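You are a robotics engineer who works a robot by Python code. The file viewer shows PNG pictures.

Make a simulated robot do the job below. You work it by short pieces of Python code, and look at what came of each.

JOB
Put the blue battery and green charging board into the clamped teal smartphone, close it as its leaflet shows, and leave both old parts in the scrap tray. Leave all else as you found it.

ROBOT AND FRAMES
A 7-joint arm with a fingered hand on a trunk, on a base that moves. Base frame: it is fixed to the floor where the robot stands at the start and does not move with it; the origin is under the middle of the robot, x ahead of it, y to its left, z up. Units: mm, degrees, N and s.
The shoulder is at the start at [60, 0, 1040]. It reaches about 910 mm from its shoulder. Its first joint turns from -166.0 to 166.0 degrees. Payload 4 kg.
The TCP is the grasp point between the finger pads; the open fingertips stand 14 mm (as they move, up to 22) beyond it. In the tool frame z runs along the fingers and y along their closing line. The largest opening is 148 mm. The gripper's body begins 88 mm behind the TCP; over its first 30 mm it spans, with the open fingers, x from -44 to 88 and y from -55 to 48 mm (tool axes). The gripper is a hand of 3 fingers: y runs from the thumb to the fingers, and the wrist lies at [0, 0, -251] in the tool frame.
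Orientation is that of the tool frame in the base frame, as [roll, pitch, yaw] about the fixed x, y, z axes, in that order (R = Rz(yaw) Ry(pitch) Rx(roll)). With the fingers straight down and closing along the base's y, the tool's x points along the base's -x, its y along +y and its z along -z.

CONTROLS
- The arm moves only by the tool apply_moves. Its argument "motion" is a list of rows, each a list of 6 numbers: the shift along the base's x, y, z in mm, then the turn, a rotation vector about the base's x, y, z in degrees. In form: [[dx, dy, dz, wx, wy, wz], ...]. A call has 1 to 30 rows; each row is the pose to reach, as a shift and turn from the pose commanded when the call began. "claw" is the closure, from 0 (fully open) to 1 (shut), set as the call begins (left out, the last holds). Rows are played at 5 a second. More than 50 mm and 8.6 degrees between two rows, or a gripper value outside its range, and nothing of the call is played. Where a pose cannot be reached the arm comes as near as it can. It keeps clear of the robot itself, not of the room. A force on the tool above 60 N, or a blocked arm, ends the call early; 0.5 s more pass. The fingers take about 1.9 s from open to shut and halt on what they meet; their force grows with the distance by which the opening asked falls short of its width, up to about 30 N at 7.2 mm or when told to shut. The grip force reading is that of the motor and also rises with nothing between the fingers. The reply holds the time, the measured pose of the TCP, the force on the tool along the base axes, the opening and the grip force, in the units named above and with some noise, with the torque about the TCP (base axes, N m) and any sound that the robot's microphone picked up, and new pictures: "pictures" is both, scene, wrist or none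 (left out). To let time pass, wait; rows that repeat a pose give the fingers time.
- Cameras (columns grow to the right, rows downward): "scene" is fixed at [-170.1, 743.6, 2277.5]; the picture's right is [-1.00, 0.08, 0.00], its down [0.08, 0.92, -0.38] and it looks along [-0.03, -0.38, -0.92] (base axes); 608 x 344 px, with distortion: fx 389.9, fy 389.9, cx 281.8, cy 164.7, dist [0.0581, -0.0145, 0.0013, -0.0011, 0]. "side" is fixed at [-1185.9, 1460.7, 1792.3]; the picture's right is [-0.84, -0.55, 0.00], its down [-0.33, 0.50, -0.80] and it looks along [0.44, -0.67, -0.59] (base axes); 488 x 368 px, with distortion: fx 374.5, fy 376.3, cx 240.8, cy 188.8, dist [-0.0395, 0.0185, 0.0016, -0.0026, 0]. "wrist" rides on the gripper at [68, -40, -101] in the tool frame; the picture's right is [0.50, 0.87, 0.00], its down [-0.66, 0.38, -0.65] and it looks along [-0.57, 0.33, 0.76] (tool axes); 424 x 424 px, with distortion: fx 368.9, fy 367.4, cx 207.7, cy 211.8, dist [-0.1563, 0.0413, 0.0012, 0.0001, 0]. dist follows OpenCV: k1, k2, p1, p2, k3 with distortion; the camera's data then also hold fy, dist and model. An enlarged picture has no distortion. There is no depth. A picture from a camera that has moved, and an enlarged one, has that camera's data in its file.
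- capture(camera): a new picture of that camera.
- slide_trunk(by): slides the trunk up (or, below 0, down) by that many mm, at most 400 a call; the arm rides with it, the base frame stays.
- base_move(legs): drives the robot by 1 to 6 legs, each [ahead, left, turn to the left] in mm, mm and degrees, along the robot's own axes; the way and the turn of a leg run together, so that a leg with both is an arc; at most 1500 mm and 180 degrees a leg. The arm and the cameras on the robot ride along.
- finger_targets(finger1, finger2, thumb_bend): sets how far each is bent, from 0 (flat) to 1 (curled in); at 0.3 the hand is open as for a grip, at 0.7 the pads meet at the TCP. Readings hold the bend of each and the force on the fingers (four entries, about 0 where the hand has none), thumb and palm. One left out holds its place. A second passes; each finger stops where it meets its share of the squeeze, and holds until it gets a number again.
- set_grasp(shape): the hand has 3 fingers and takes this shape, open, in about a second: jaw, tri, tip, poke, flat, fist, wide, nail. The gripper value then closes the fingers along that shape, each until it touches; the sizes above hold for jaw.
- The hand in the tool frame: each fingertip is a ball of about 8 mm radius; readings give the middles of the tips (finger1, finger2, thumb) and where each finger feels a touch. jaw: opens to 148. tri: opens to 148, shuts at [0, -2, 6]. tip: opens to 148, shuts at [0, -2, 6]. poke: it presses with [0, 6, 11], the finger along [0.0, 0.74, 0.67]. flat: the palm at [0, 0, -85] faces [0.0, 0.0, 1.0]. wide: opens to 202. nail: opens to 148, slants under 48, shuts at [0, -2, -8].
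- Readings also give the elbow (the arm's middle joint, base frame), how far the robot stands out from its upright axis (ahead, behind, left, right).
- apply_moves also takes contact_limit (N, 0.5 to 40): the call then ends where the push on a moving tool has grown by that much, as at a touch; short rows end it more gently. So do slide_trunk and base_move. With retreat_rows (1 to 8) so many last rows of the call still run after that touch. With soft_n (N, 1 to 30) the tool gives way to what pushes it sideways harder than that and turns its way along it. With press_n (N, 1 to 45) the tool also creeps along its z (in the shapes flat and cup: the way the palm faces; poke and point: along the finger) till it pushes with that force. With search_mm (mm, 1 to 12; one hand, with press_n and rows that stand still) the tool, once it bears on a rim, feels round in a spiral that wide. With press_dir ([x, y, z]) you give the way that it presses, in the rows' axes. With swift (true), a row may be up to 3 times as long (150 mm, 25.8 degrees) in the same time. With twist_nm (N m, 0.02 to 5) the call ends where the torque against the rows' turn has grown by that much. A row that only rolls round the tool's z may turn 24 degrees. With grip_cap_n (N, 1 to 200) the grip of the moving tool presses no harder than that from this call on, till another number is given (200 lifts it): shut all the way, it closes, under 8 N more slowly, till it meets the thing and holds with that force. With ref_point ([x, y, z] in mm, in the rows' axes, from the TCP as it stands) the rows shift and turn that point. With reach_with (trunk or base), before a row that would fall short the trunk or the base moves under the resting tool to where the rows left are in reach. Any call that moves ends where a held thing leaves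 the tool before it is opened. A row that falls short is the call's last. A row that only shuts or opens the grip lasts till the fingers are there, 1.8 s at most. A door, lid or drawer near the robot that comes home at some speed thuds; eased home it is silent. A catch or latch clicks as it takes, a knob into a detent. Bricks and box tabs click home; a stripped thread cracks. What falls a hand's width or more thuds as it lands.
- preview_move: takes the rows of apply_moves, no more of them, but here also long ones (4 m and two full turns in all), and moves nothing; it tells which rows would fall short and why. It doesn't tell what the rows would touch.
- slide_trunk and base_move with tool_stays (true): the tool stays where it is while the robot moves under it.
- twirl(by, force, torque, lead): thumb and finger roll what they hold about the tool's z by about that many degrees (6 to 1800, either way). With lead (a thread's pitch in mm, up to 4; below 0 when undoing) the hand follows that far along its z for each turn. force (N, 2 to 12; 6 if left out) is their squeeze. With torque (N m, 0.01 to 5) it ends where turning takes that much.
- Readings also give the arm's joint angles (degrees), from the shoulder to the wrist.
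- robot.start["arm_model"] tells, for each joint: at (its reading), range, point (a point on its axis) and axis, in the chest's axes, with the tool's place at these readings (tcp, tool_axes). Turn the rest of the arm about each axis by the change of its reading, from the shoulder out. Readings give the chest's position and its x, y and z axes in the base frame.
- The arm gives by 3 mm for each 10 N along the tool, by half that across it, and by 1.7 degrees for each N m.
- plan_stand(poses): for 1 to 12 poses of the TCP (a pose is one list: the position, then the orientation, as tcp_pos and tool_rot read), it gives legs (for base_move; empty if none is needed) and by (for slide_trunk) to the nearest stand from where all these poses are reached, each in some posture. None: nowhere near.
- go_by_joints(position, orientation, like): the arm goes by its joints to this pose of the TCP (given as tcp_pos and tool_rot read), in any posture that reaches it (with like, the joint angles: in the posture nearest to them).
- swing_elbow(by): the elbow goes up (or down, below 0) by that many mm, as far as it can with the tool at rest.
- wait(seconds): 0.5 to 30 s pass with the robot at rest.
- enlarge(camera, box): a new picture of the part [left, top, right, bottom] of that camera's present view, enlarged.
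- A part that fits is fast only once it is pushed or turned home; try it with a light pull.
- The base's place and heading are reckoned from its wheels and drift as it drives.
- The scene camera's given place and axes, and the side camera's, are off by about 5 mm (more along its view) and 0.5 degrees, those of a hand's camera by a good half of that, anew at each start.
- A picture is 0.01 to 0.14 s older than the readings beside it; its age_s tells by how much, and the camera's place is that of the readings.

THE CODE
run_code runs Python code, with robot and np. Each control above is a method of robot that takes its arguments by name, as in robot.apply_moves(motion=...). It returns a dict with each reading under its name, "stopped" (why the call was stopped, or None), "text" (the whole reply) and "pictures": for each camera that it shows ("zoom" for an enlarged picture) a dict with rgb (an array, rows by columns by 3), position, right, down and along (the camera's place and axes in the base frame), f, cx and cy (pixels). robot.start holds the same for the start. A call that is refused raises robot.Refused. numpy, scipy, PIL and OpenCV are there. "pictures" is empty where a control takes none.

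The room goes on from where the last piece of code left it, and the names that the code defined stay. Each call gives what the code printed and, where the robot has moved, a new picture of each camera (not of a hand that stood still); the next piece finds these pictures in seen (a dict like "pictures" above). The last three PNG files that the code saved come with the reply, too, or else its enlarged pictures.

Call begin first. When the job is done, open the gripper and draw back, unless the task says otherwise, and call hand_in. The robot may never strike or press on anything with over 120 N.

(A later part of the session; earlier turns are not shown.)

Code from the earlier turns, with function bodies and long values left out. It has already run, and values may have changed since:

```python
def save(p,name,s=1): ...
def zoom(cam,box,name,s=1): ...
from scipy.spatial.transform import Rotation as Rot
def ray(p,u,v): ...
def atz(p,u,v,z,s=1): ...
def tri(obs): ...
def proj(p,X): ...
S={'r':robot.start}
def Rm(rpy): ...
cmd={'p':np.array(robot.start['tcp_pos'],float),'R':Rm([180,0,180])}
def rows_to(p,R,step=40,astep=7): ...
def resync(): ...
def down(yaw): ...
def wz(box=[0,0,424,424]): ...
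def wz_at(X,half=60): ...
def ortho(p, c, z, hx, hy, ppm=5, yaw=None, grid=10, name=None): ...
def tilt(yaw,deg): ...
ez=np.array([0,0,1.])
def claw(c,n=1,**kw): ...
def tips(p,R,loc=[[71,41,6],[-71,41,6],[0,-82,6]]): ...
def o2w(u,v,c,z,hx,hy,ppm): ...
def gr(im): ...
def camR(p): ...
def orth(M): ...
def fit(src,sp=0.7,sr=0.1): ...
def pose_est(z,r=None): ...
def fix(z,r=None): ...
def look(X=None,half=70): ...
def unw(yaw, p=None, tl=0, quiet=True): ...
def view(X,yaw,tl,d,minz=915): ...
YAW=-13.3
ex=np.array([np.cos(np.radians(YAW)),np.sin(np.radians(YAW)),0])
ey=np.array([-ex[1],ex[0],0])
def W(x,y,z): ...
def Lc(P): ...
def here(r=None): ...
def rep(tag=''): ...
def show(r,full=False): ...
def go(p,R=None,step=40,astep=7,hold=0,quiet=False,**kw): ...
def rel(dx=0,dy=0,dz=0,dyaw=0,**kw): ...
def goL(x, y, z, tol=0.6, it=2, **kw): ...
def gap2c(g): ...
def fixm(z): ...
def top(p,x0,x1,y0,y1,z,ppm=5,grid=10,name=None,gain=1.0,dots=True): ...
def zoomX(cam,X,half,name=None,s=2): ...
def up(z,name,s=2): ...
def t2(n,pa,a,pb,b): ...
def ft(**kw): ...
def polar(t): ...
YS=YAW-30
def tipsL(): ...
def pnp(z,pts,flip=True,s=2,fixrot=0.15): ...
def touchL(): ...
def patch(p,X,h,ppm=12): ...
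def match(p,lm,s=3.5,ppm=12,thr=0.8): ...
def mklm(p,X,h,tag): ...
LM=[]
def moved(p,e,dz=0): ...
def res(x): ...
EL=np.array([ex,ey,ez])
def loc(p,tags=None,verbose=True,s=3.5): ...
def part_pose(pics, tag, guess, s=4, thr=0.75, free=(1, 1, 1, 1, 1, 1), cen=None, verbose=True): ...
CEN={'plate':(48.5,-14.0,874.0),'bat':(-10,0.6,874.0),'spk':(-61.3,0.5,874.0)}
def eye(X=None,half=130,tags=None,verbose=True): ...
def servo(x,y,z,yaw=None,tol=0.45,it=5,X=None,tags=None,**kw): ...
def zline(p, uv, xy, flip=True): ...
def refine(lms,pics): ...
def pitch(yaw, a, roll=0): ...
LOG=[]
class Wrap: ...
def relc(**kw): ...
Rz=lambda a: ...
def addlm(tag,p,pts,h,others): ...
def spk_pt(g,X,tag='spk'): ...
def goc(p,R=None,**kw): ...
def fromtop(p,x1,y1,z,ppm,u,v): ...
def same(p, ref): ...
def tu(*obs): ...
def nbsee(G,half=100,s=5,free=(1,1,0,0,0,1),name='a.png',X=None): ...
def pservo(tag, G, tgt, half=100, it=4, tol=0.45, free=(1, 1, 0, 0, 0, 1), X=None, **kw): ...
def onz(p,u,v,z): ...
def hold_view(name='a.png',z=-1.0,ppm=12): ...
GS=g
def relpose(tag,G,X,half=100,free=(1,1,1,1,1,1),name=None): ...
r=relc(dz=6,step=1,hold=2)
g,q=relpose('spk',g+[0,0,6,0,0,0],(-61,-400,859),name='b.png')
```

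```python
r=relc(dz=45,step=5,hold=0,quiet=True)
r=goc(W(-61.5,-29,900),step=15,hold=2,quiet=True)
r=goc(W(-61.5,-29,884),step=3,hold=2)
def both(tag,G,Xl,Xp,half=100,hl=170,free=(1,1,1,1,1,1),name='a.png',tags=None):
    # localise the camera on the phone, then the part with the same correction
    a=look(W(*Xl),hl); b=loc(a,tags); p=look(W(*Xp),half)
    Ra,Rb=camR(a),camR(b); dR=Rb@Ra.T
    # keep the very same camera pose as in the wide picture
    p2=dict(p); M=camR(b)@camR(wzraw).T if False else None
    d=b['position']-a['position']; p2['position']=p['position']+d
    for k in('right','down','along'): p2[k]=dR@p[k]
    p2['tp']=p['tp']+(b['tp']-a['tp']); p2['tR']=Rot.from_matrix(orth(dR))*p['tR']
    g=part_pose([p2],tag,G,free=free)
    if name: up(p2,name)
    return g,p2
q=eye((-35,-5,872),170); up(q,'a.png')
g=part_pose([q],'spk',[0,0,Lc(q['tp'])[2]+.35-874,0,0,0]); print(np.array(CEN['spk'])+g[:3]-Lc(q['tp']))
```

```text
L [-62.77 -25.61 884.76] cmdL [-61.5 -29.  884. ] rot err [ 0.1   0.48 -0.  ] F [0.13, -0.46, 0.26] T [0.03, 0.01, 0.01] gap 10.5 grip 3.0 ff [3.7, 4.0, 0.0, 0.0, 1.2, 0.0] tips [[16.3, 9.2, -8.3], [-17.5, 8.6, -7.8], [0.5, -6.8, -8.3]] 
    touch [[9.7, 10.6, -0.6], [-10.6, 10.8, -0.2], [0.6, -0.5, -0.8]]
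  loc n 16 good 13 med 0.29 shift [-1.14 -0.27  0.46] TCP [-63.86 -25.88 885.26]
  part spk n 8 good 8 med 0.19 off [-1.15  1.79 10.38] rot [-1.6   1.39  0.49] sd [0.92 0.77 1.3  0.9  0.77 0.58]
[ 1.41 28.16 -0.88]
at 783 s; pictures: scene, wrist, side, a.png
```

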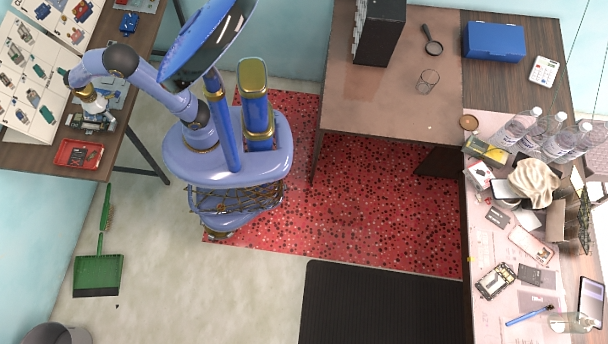

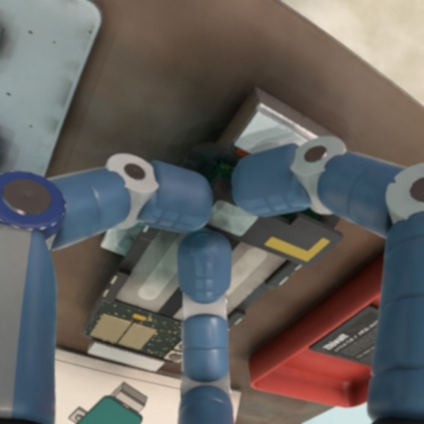

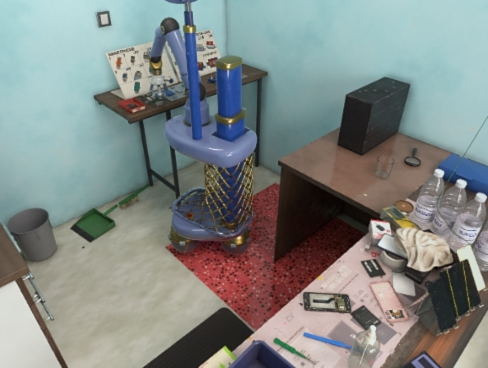

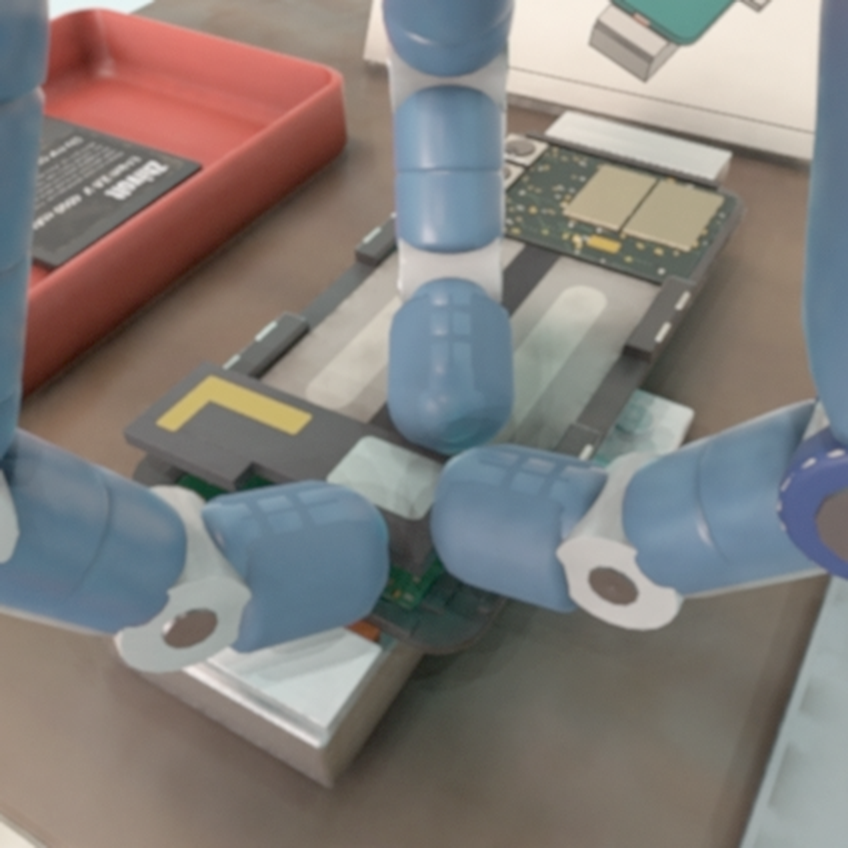

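```python
def inhand(tag,off,Xoff,half,n=2,rot=(0,0,0),free=(1,1,1,1,1,1)):
    res=[]
    for i in range(n):
        tp=Lc(here()[0]); q=look(W(*(tp+np.array(Xoff))),half); tp=Lc(q['tp'])
        g=part_pose([q],tag,np.r_[tp+np.array(off)-np.array(CEN[tag]),rot],free=free,verbose=(i==0))
        if g is not None: res.append(np.r_[np.array(CEN[tag])+g[:3]-tp,g[3:]])
    res=np.array(res); print('  in hand',res.mean(0),'spread',np.ptp(res,axis=0)); return res.mean(0),q
h,q=inhand('spk',(0.8,27.6,0.3),(0,26,0),80,n=3)
up(q,'b.png')
XL=(-35,-5,872)
def servo2(x,y,z,R=None,tol=0.4,it=5,X=XL,half=170,tags=None,**kw):
    t=W(x,y,z)
    for i in range(it+1):
        q=eye(X,half,tags=tags,verbose=False); d=t-q['tp']
        dR=Rot.identity() if R is None else R*q['tR'].inv()
        if (np.abs(EL@d).max()<tol and dR.magnitude()<np.radians(.3)) or i==it: break
        if dR.magnitude()<np.radians(.2): dR=Rot.identity()
        r=go(cmd['p']+d*(1 if i==0 else .7),dR*cmd['R'],hold=2,quiet=True,step=2,astep=2,**kw)
        if r['stopped']: q=eye(X,half,tags=tags,verbose=False); break
    print('  servo',i,'TCP',Lc(q['tp']),'rot',EL@(q['tR']*(R if R is not None else cmd['R']).inv()).as_rotvec(degrees=True))
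    return q
print(EL@(q['tR']*down(YAW).inv()).as_rotvec(degrees=True))
```

```text
part spk n 8 good 6 med 0.07 off [-0.47  1.79 10.49] rot [-1.87  1.68  0.29] sd [0.22 0.18 0.3  0.26 0.26 0.2 ]
  in hand [ 1.   27.89 -0.26 -1.88  1.67  0.28] spread [0.02 0.01 0.02 0.02 0.02 0.03]
[-0.01  0.49 -0.  ]
at 783 s; pictures: b.png
```

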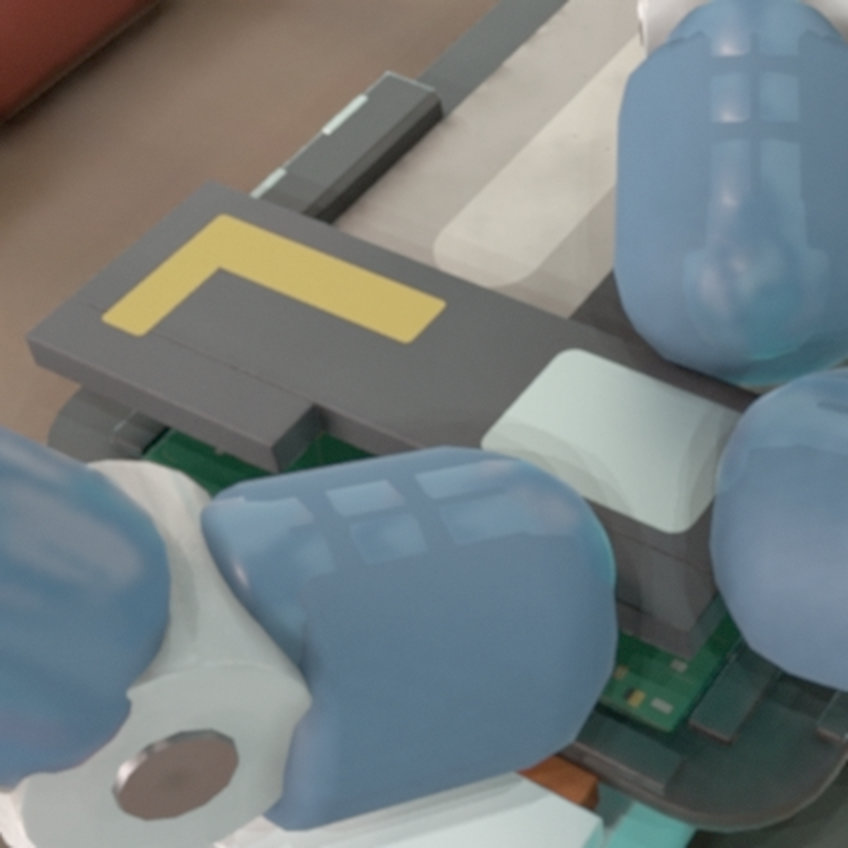

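```python
Rt=Rot.from_rotvec(np.array([1.5,-1.2,-0.3])@EL,degrees=True)*q['tR']
q=servo2(-62.3,-27.3,878.5,Rt,contact_limit=2.5,tol=0.35)
h,q_=inhand('spk',(1,27.9,0.4),(0,26,0),80,n=1)
q=eye(XL,170); print('spk off',Lc(q['tp'])+h[:3]-np.array(CEN['spk']))
up(q_,'a.png')
```

```text
servo 5 TCP [-62.81 -27.12 878.95] rot [ 0.2   0.12 -0.02]
  part spk n 8 good 6 med 0.12 off [-0.52 -0.04  4.81] rot [-1.66 -3.37 -0.08] sd [0.26 0.24 0.35 0.29 0.28 0.23]
  in hand [ 0.21 27.81  0.33 -1.66 -3.37 -0.08] spread [0. 0. 0. 0. 0. 0.]
  loc n 14 good 14 med 0.25 shift [-0.8   0.24  0.45] TCP [-62.81 -27.1  878.95]
spk off [-1.31  0.21  5.28]
at 788 s; pictures: scene, wrist, side, a.png
```

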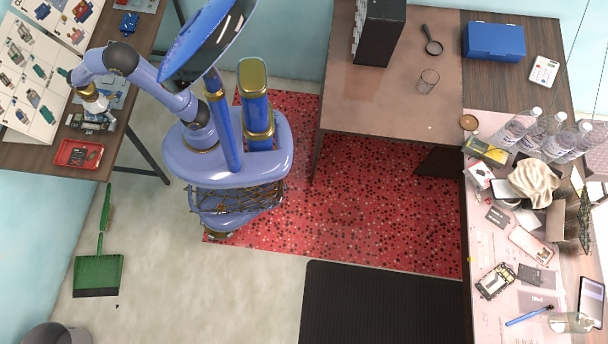

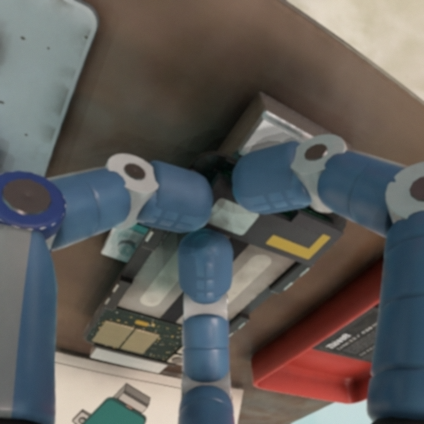

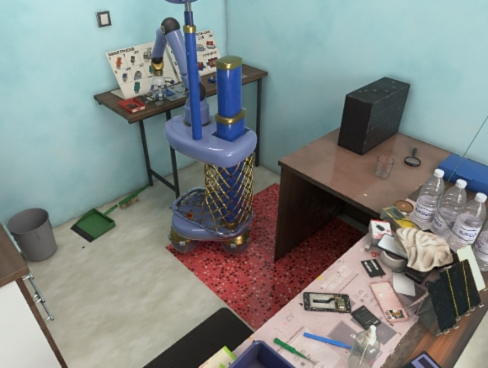

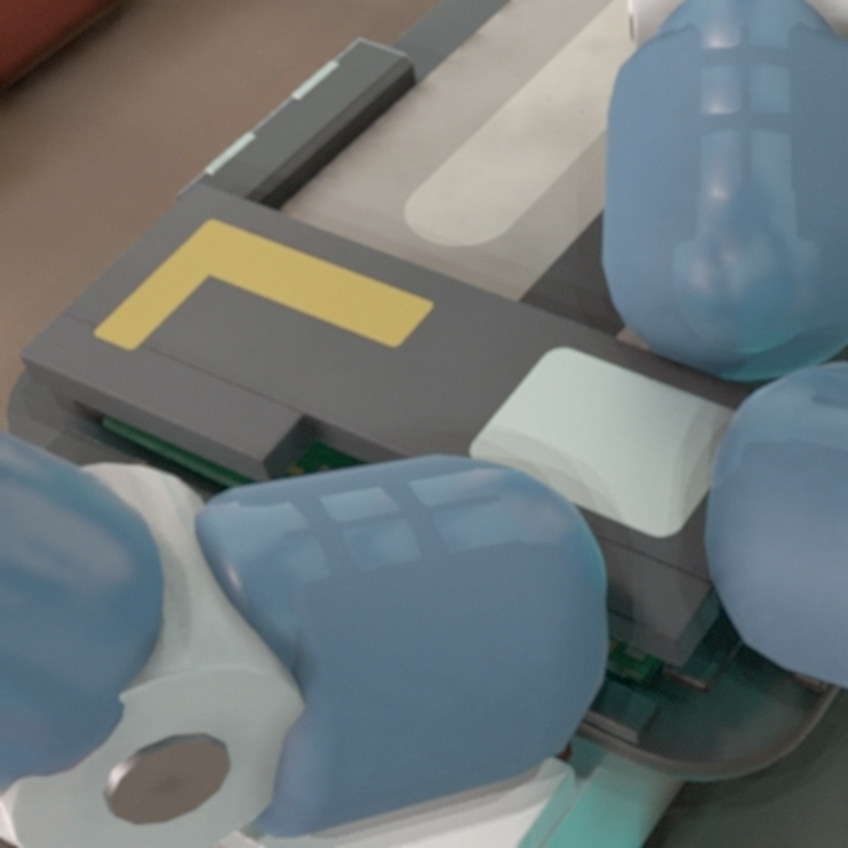

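```python
Rt=Rot.from_rotvec(np.array([0.5,1.5,0])@EL,degrees=True)*cmd['R']
r=goc(cmd['p']+1.3*ex-0.1*ey-1.5*ez,Rt,step=0.7,astep=0.7,hold=2,contact_limit=2.5)
def chk(name='a.png'):
    h,q_=inhand('spk',(.5,27.9,0.4),(0,26,0),80,n=1,rot=(-1,-1,0))
    q=eye(XL,170); o=Lc(q['tp'])+h[:3]-np.array(CEN['spk']); print('spk off',o,'rot',h[3:])
    up(q_,name); return o,h
o,h=chk()
```

```text
L [-60.45 -27.79 877.66] cmdL [-60.96 -30.42 876.88] rot err [-0.08  0.06 -0.11] F [-0.08, -0.38, 0.44] T [0.0, -0.03, 0.0] gap 10.5 grip 3.3 ff [3.9, 3.7, 0.1, 0.1, 1.3, 0.1] tips [[16.8, 9.0, -7.2], [-17.5, 9.5, -8.3], [0.5, -6.8, -8.3]] 
    touch [[11.5, 10.7, 0.0], [-10.8, 10.6, -0.7], [0.4, -1.8, -1.4]]
  part spk n 8 good 7 med 0.07 off [ 1.22 -0.45  4.32] rot [-0.76 -2.09 -0.24] sd [0.23 0.21 0.32 0.27 0.27 0.19]
  in hand [ 0.37 27.85  0.66 -0.76 -2.09 -0.24] spread [0. 0. 0. 0. 0. 0.]
  loc n 14 good 14 med 0.25 shift [-1.08  0.36 -0.36] TCP [-61.52 -27.42 877.31]
spk off [ 0.15 -0.08  3.97] rot [-0.76 -2.09 -0.24]
at 789 s; pictures: scene, wrist, side, a.png
```

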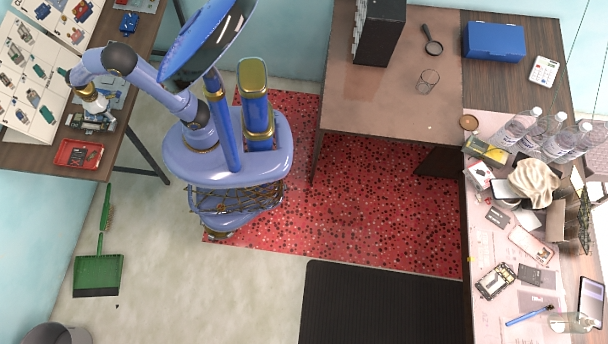

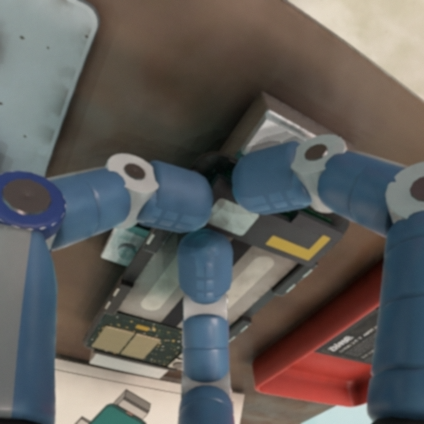

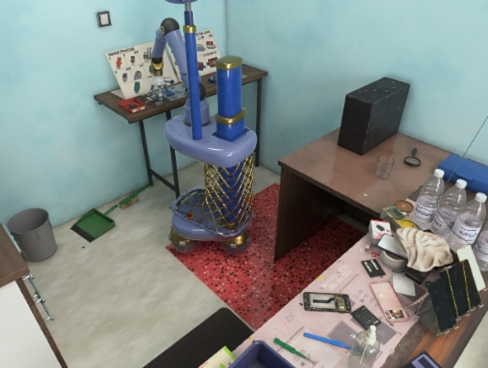

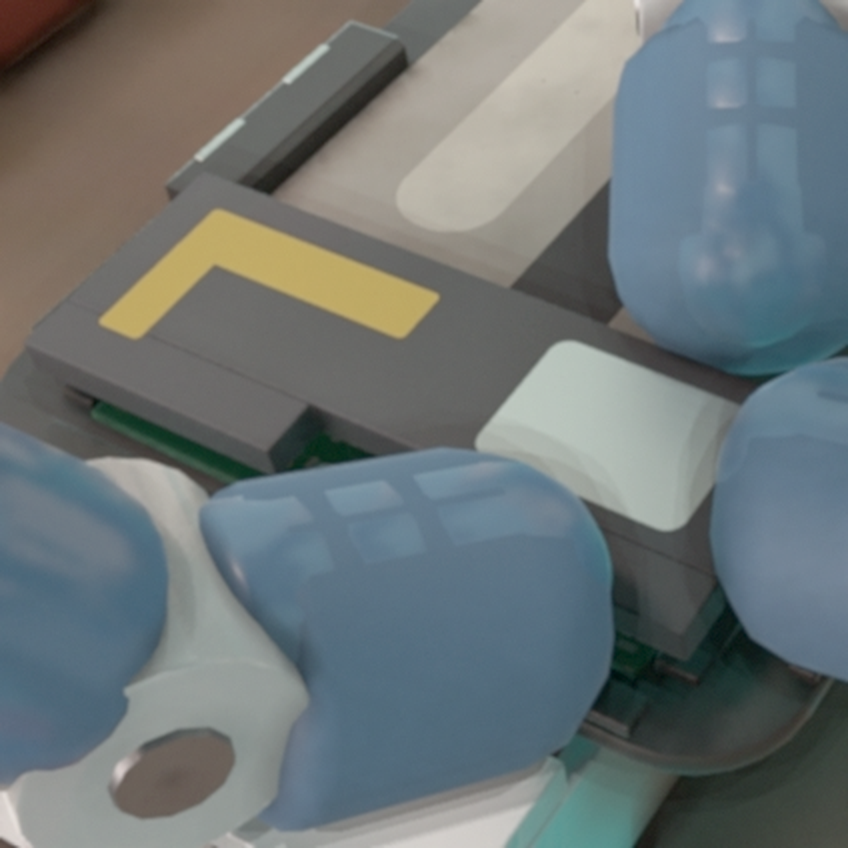

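```python
r=rel(dz=-2,step=0.4,contact_limit=1.8,hold=2)
o,h=chk()
if not r['stopped'] and np.abs(o[:2]).max()<0.7:
    r=rel(dz=-3.5,step=0.3,contact_limit=1.8,hold=2)
    o,h=chk()
```

```text
L [-61.01 -27.69 874.69] cmdL [-60.96 -30.42 874.88] rot err [-0.08  0.51 -0.05] F [0.14, -0.07, -0.1] T [0.03, 0.03, -0.06] gap 10.1 grip 3.7 ff [3.4, 3.3, 0.0, 0.1, 1.0, 0.0] tips [[16.7, 9.2, -7.9], [-17.2, 8.4, -6.6], [0.5, -6.8, -8.3]] 
    touch [[10.3, 11.2, -0.2], [-11.0, 10.7, 0.3], [1.7, -0.2, -1.6]]
  part spk n 8 good 6 med 0.12 off [ 1.13 -0.21  1.04] rot [-0.64  1.89  0.03] sd [0.23 0.21 0.32 0.26 0.27 0.2 ]
  in hand [ 0.83 27.98  0.35 -0.64  1.89  0.03] spread [0. 0. 0. 0. 0. 0.]
  loc n 15 good 14 med 0.23 shift [-0.8   0.42 -0.13] TCP [-61.43 -27.16 874.87]
spk off [0.7  0.31 1.22] rot [-0.64  1.89  0.03]
at 791 s; pictures: scene, wrist, side, a.png
```

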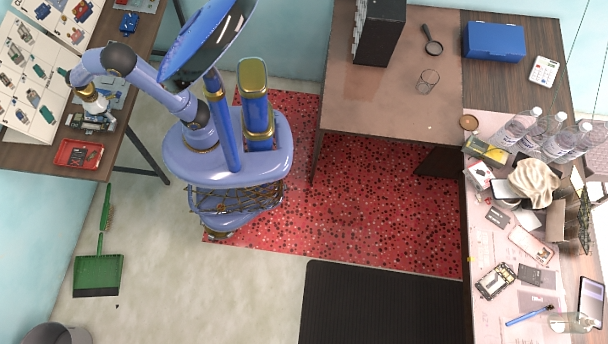

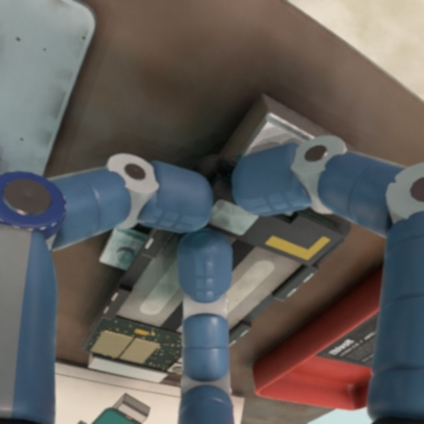

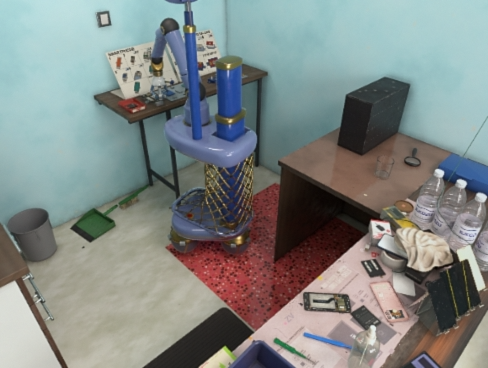

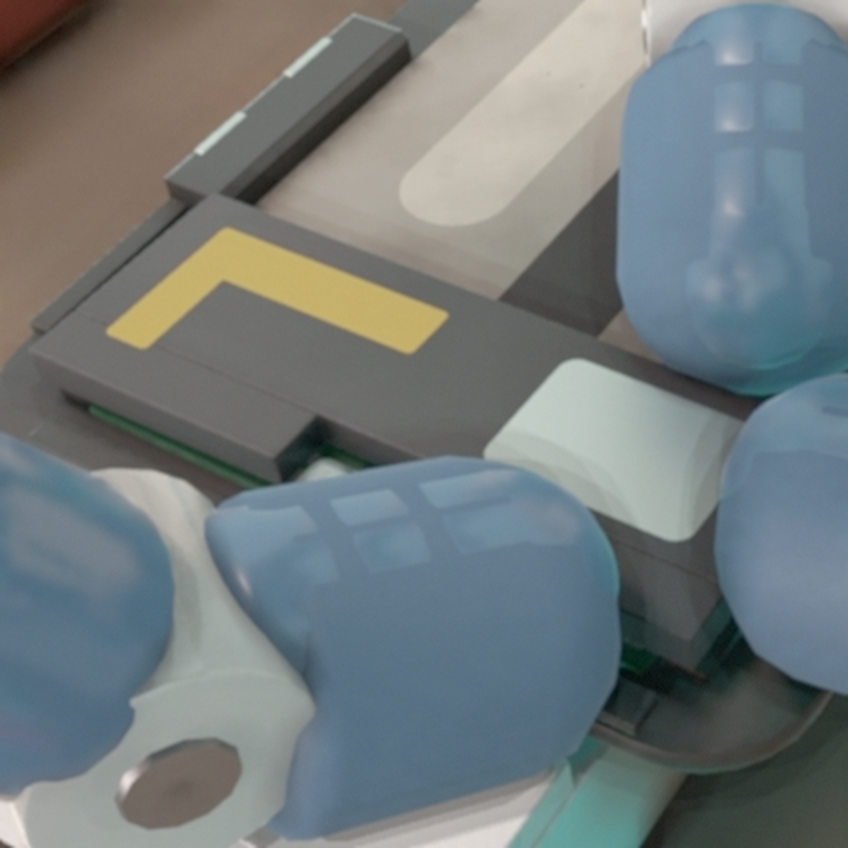

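```python
r=rel(dx=-0.6,dy=-0.2,hold=2,quiet=True,contact_limit=2)
r=rel(dz=-2.5,step=0.25,contact_limit=1.8,hold=2)
o,h=chk()
```

```text
L [-62.31 -28.68 873.26] cmdL [-61.56 -30.62 872.38] rot err [-0.02  0.52 -0.13] F [-0.06, 0.07, 0.4] T [0.01, -0.02, 0.02] gap 10.2 grip 3.4 ff [4.1, 4.2, 0.1, 0.0, 0.7, 0.0] tips [[16.7, 9.2, -7.9], [-17.0, 9.3, -8.0], [0.5, -6.8, -8.3]] 
    touch [[11.0, 10.9, 0.2], [-11.6, 11.2, 0.8], [-5.1, -0.9, -1.3]]
  part spk n 8 good 6 med 0.09 off [ 0.08 -1.02 -0.11] rot [-0.   -0.07 -1.09] sd [0.23 0.21 0.32 0.27 0.28 0.2 ]
  in hand [ 1.08 28.16  0.63 -0.   -0.07 -1.09] spread [0. 0. 0. 0. 0. 0.]
  loc n 18 good 16 med 0.23 shift [-0.36  0.43  0.18] TCP [-62.67 -28.26 873.44]
spk off [-0.29 -0.59  0.07] rot [-0.   -0.07 -1.09]
at 794 s; pictures: scene, wrist, side, a.png
```

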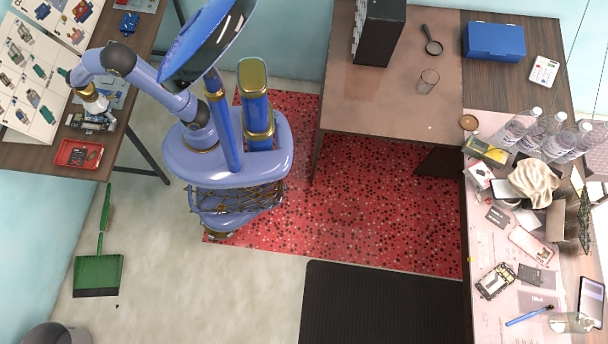

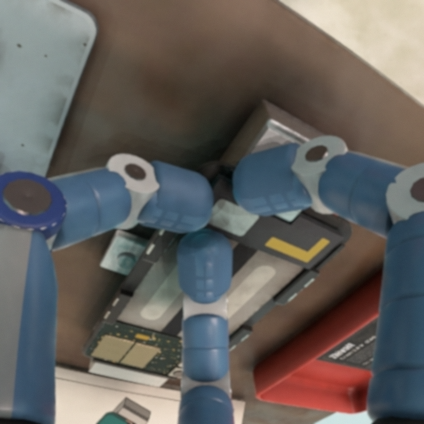

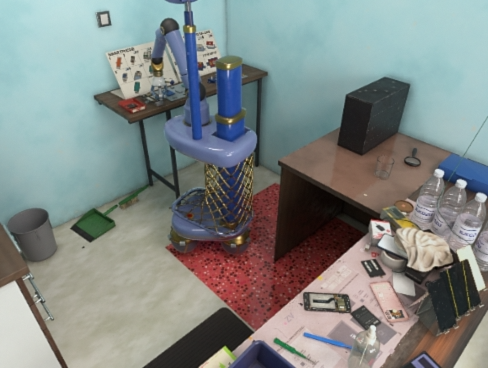

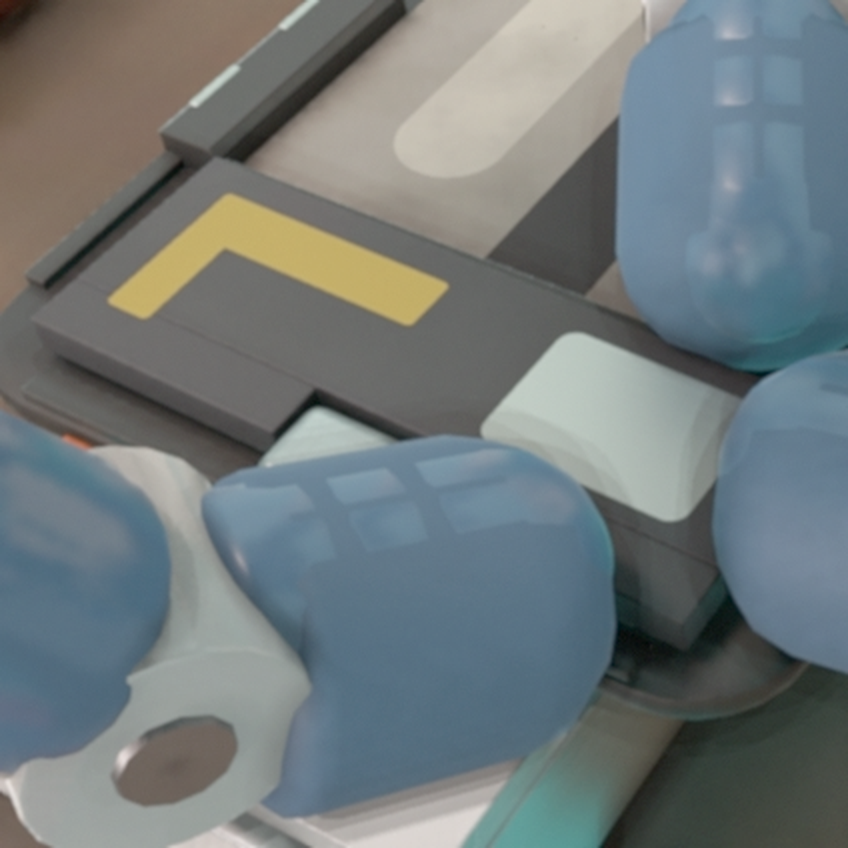

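```python
r=rel(dx=0.6,dy=0.6,hold=2,contact_limit=2)
o,h=chk()
r=rel(dz=-1.5,step=0.25,contact_limit=2.5,hold=2)
o,h=chk()
```

```text
L [-61.81 -26.32 873.4 ] cmdL [-60.96 -30.02 872.38] rot err [-0.1   0.57 -0.08] F [-0.1, 0.13, 0.4] T [0.03, -0.02, 0.01] gap 11.0 grip 3.0 ff [3.2, 3.0, 0.0, 0.0, 1.3, 0.0] tips [[16.7, 9.2, -7.9], [-17.0, 9.3, -8.0], [0.5, -6.8, -8.3]] 
    touch [[9.6, 9.2, -0.2], [-11.1, 10.5, -0.6], [-0.7, -1.7, -0.6]]
  part spk n 8 good 6 med 0.09 off [0.23 0.9  0.22] rot [-0.11  0.34 -0.27] sd [0.22 0.19 0.3  0.26 0.27 0.2 ]
  in hand [ 0.74 27.72  0.82 -0.11  0.34 -0.27] spread [0. 0. 0. 0. 0. 0.]
  loc n 16 good 15 med 0.21 shift [-0.06 -0.73 -0.11] TCP [-61.84 -27.05 873.31]
spk off [0.2  0.16 0.13] rot [-0.11  0.34 -0.27]
 L [-61.48 -28.2  872.77] cmdL [-60.96 -30.02 871.74] rot err [-0.05  0.54 -0.05] F [-1.3, -0.6, 0.7] T [0.05, -0.02, 0.02] gap 11.0 grip 3.1 ff [4.0, 3.4, 0.0, 0.0, 1.0, 0.0] tips [[17.3, 7.7, -7.6], [-17.0, 9.3, -8.0], [0.5, -6.8, -8.3]] STOP stopped in row 6: the force on the tool changed by as much as was asked; the commanded pose now lies on the row's line, as far along as the tool got
    touch [[10.7, 10.1, 0.2], [-10.9, 10.1, -0.8], [1.2, -1.5, -2.4]]
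    heard snap
    stopped in row 6 the force on the tool changed by as much as was asked; the commanded pose now lies on the row's line, as far along as the tool got
  part spk n 8 good 7 med 0.11 off [ 0.31 -0.76  0.7 ] rot [ 0.01 -0.05 -0.03] sd [0.23 0.2  0.31 0.27 0.29 0.2 ]
  in hand [ 0.49 27.94  1.94  0.01 -0.05 -0.03] spread [0. 0. 0. 0. 0. 0.]
  loc n 16 good 15 med 0.25 shift [-0.44  0.82 -0.49] TCP [-61.91 -27.38 872.28]
spk off [-0.12  0.06  0.22] rot [ 0.01 -0.05 -0.03]
at 797 s; pictures: scene, wrist, side, a.png
```

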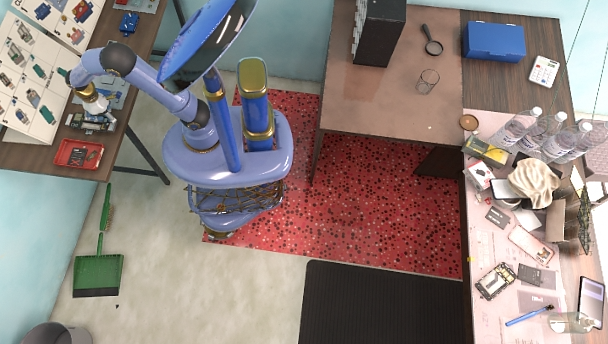

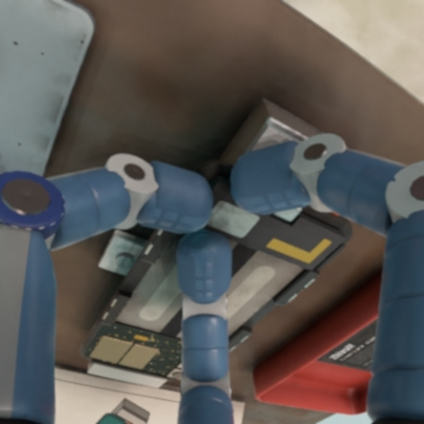

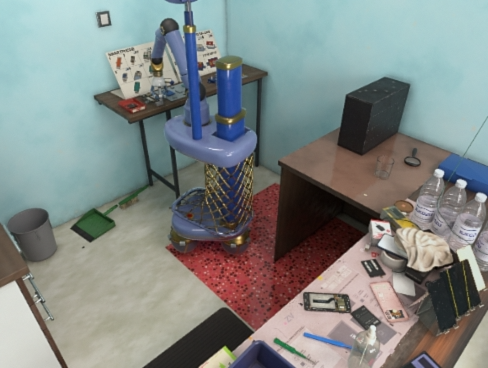

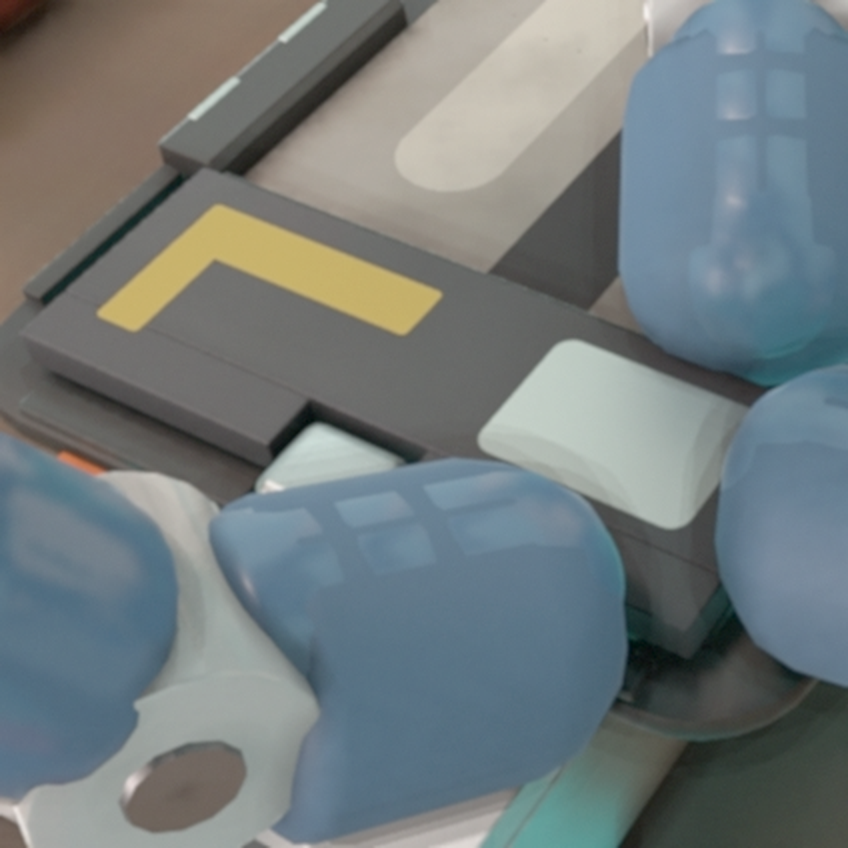

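```python
r=claw(gap2c(32),n=4); rep()
r=rel(dz=25,step=2.5,hold=2)
q=eye((-45,-5,872),140); up(q,'a.png')
g=part_pose([q],'spk',[0]*6,free=(1,1,0,0,0,1))
r=claw(gap2c(148),n=1)
r=rel(dz=20,quiet=True)
r=go(W(-10,-150,925),hold=2,quiet=True)
B3=look(W(3,-133,865),110); up(B3,'b.png')
top(B3,-45,55,-175,-90,865,ppm=8,grid=5,dots=False,gain=1.3,name='c.png');
```

```text
L [-61.33 -27.98 872.56] cmdL [-60.96 -30.02 871.74] rot err [-0.07  0.55 -0.06] F [-0.01, -0.29, 0.15] T [-0.01, 0.0, 0.02] gap 33.0 grip 0.0 ff [0.1, 0.0, 0.1, 0.1, 0.2, 0.0] tips [[21.4, 12.0, -8.1], [-20.6, 12.5, -8.6], [-0.1, -23.6, -8.8]] 
 L [-61.23 -29.62 897.21] cmdL [-60.96 -30.02 896.74] rot err [-0.03  0.52 -0.08] F [-0.43, -0.04, 0.24] T [0.01, -0.01, -0.03] gap 33.1 grip 0.2 ff [0.0, 0.0, 0.0, 0.0, 0.0, 0.0] tips [[21.4, 12.0, -8.1], [-20.6, 12.5, -8.6], [-0.1, -23.6, -8.8]] 
  loc n 22 good 21 med 0.24 shift [-1.06  0.89  0.74] TCP [-62.35 -28.64 897.95]
  part spk n 5 good 5 med 0.27 off [ 0.06 -0.03  0.  ] rot [ 0.   -0.    0.06] sd [0.07 0.06 0.01 0.01 0.01 0.16]
at 805 s; pictures: scene, wrist, side, a.png, b.png, c.png
```

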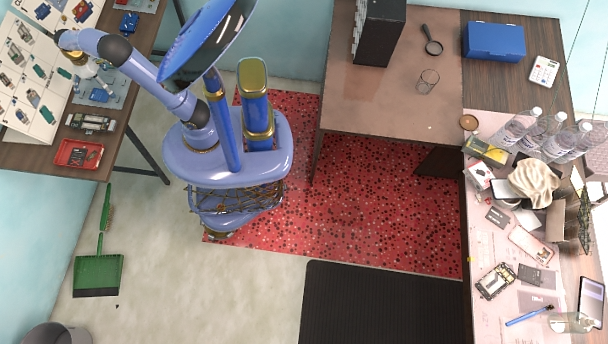

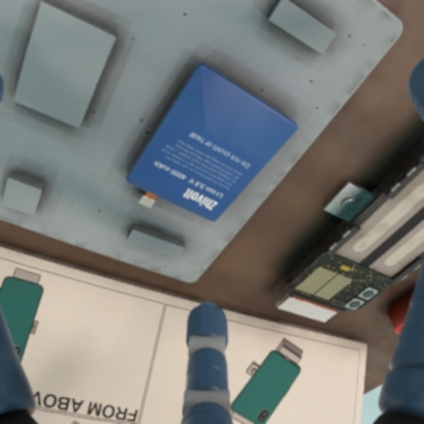

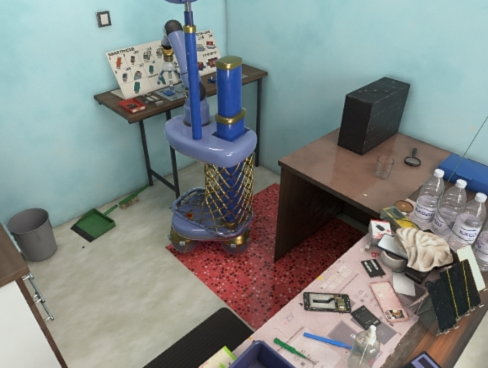

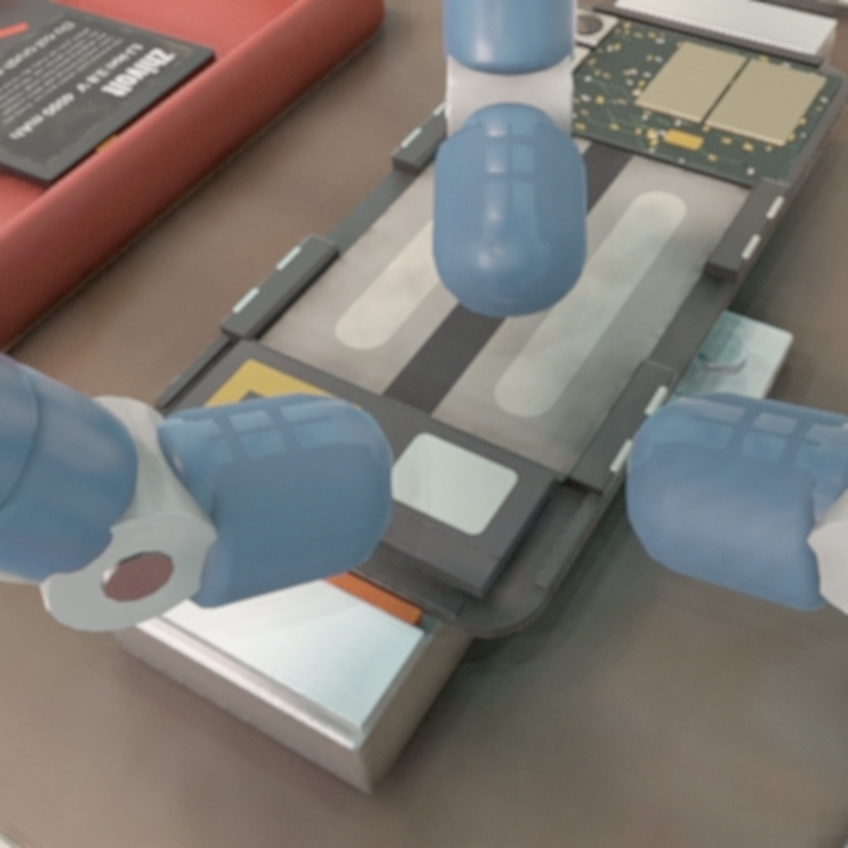

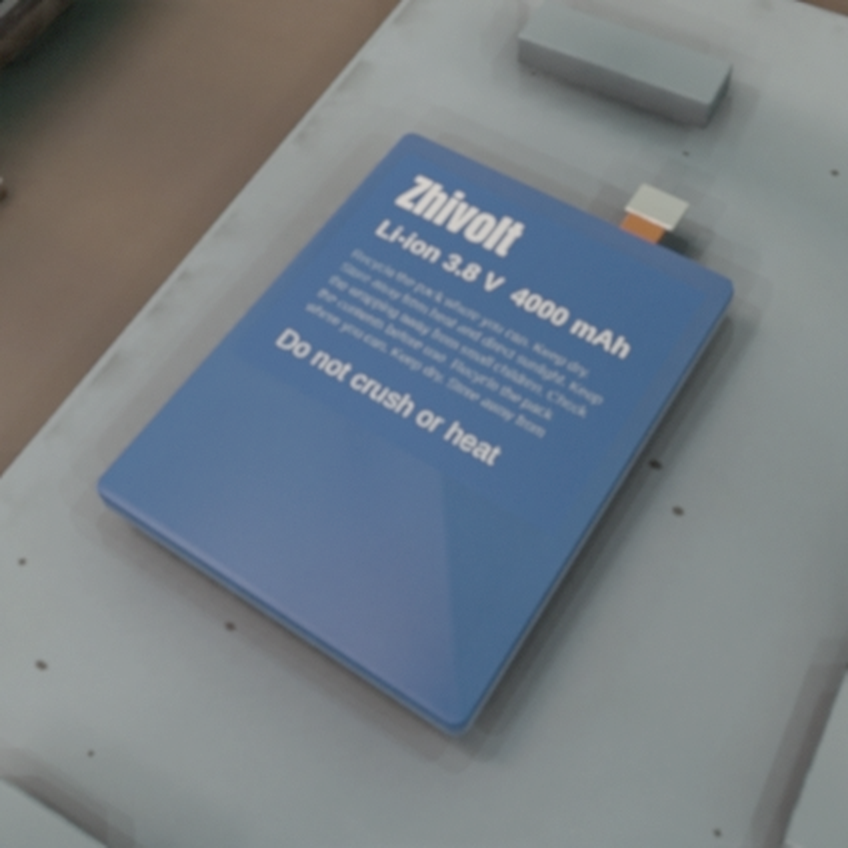

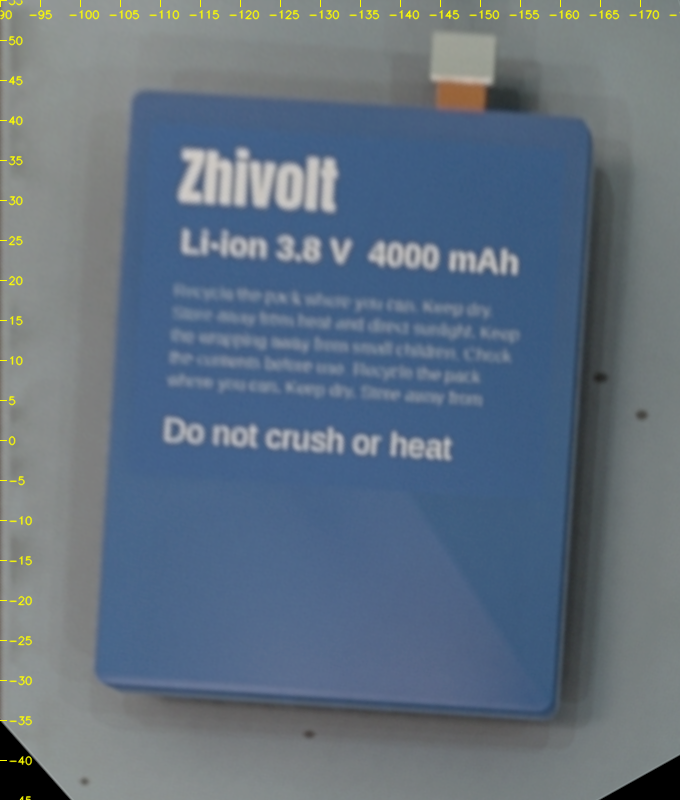

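```python
import re
print(len(LOG))
for n,kw,t in LOG[-40:]:
    d=dict(l.split(': ',1) for l in t.split('\n') if ': ' in l)
    print(n[:6],kw,d.get('time_s'),Lc(np.array(eval(d['tcp_pos']))).round(1),d['tool_rot'],'gap',d['finger_gap'],d['finger forces'],d['fingertips'],d.get('touch',''),d.get('heard',''))
print([(l['X'].round(1).tolist(),l['h']) for l in LM if l['tag']=='bat'])
g=part_pose([B3],'bat',[15,-133.5,-9.5,0,0,-3.7],thr=0.6,free=(1,1,1,0,0,1))
```

```text
3
apply_ {} 428.5 [  9.    2.4 887.9] [178.4, 3.2, 136.6] gap 61.5 [0.0, 0.1, 0.0, 0.0, 0.0, 0.1] [[32.8, 18.9, 0.1], [-33.2, 19.0, 0.1], [-0.5, -38.4, 0.5]]  
apply_ {'claw': 0.0} 430.7 [  8.9   2.4 887.9] [178.4, 3.2, 136.6] gap 148.1 [0.1, 0.0, 0.0, 0.1, 0.0, 0.1] [[71.0, 40.4, 6.8], [-71.3, 40.5, 5.6], [0.0, -81.4, 5.7]]  
apply_ {} 432.4 [-42.9  -3.9 979.6] [-167.3, -21.3, 134.4] gap 148.1 [0.1, 0.1, 0.1, 0.0, 0.1, 0.2] [[71.0, 40.4, 6.8], [-71.3, 40.5, 5.6], [0.0, -81.4, 5.7]]  
[([16.7, 17.8, 874.0], 3.5), ([16.7, 7.8, 874.0], 3.5), ([8.7, 17.8, 874.0], 3.5), ([8.7, 3.8, 874.0], 3.5), ([8.7, -8.2, 874.0], 3.5), ([8.6, -17.2, 874.0], 3.5), ([-14.3, 18.9, 874.0], 3), ([-14.3, 4.9, 874.0], 3), ([-14.3, -10.0, 874.0], 3), ([-32.8, 1.2, 874.1], 3), ([-24.8, 15.4, 874.1], 3), ([-24.3, -12.5, 874.1], 3), ([-42.2, 14.9, 874.1], 3), ([-41.7, -14.0, 874.1], 3)]
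  part bat n 9 good 9 med 0.03 off [  15.61 -133.16   -9.74] rot [-0.   -0.   -3.65] sd [0.17 0.11 0.28 0.01 0.01 0.1 ]
at 805 s; pictures: none, as the robot has not moved
```

```python
GB=g.copy()
claw(gap2c(66),n=1); print(polar(S['r']['fingertips']),S['r']['finger_gap'])
Rb=Rz(-3.65)*pitch(YS,5) if callable(Rz) else None
print(type(Rb))
S['yaw']=YS-3.65
Rb=Rot.from_euler('z',-3.65,degrees=True)*pitch(YS,5)
off=Rot.from_euler('z',-3.65,degrees=True).apply([21.5,0,0])
C=np.array(CEN['bat'])+GB[:3]
r=go(W(C[0]+off[0],C[1]+off[1],900),Rb,step=10,hold=2)
g,q=pservo('bat',GB,(off[0],off[1],22),half=130,free=(1,1,1,0,0,1),contact_limit=3,tol=0.6)
up(q,'a.png'); print(tipsL()-np.array(CEN['bat'])-g[:3])
```

```text
[(38.3, 3.0), (38.7, 2.7), (39.6, 3.9)] 68.2
<class 'scipy.spatial.transform._rotation.Rotation'>
 L [  26.05 -129.87  900.61] cmdL [  27.07 -133.93  900.  ] rot err [ 0.02  0.2  -0.39] F [-0.29, 0.14, -0.46] T [0.03, -0.01, 0.02] gap 66.4 grip 0.1 ff [0.0, 0.0, 0.0, 0.0, 0.0, 0.0] tips [[34.8, 20.8, 3.1], [-35.9, 20.6, 1.9], [0.0, -41.3, 3.4]] 
  pservo 4 err [ 0.08  0.67 -0.11] g [  15.91 -133.42   -9.61   -0.      0.     -3.7 ] TCP [  27.29 -134.85  886.5 ]
[[  4.46  34.62  17.3 ]
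 [ 62.67  -5.01  23.64]
 [ -1.35 -36.33  17.09]]
at 813 s; pictures: scene, wrist, side, a.png
```

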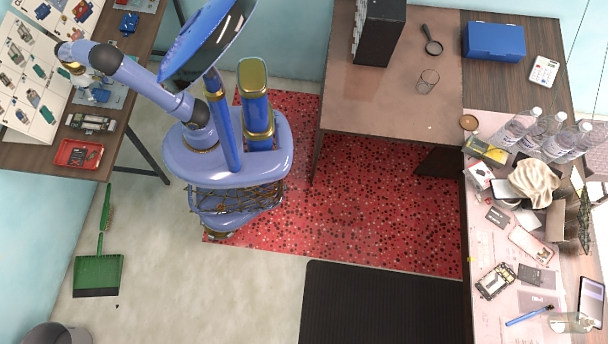

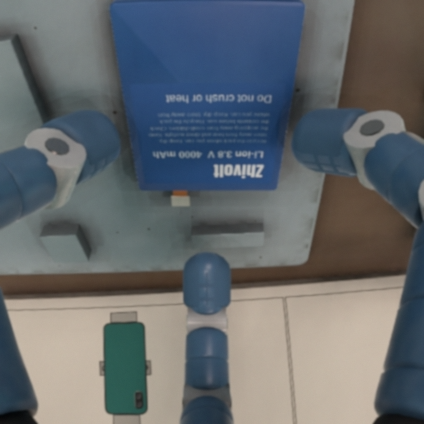

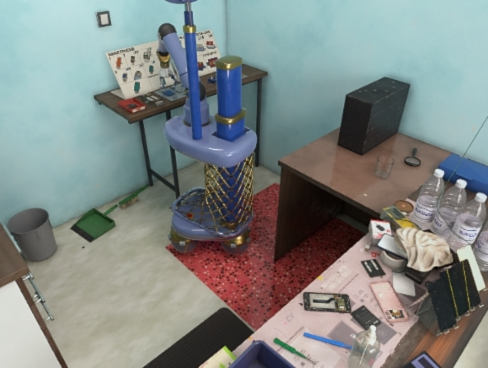

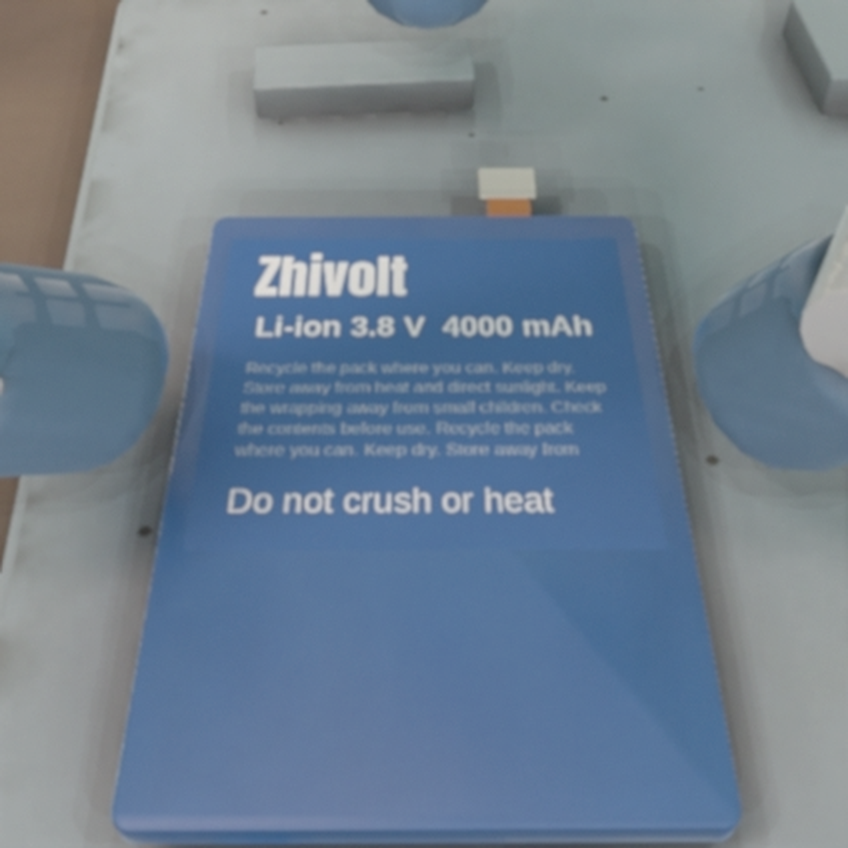

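```python
GB=g.copy()
g,q=pservo('bat',GB,(off[0],off[1]+0.2,11.5),half=130,free=(1,1,1,0,0,1),contact_limit=2,tol=0.5,it=3)
def tb(g):
    Rg=Rot.from_rotvec(g[3:],degrees=True); t=Lc(q['tp']+q['tR'].apply(np.array(S['r']['fingertips'])))
    print('   tips in battery frame',Rg.inv().apply(t-np.array(CEN['bat'])-g[:3]).round(1).tolist())
tb(g)
r=claw(gap2c(63),n=4,grip_cap_n=5); rep()
g,q=relpose('bat',g,C,130,free=(1,1,1,0,0,1),name='a.png'); tb(g)
```

```text
pservo 3 err [ 0.05  0.04 -0.36] g [  15.49 -133.14   -9.79   -0.      0.     -3.7 ] TCP [  26.9  -133.75  876.07]
   tips in battery frame [[2.2, 35.7, 7.1], [62.8, -0.1, 13.4], [1.0, -35.5, 6.8]]
 L [  26.96 -133.78  875.82] cmdL [  27.83 -135.67  875.13] rot err [ 0.02  0.3  -0.31] F [0.1, 0.1, 0.07] T [-0.02, -0.01, 0.0] gap 61.6 grip 1.9 ff [1.1, 0.0, 0.0, 0.1, 0.9, 0.0] tips [[30.7, 17.5, -0.3], [-28.9, 17.1, 0.0], [-0.7, -37.7, 0.0]] 
    touch [[31.7, 13.0, 9.2], None, [5.4, -37.5, 8.5]]
  part bat n 10 good 7 med 0.55 off [  15.62 -134.37   -7.32] rot [-0.   -0.   -4.96] sd [0.24 0.05 0.32 0.01 0.01 0.12]
   part centre - TCP [-21.34   0.01  -9.14]
   tips in battery frame [[2.9, 32.0, 7.9], [54.7, 2.8, 11.9], [3.7, -31.5, 7.7]]
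at 817 s; pictures: scene, wrist, side, a.png
```

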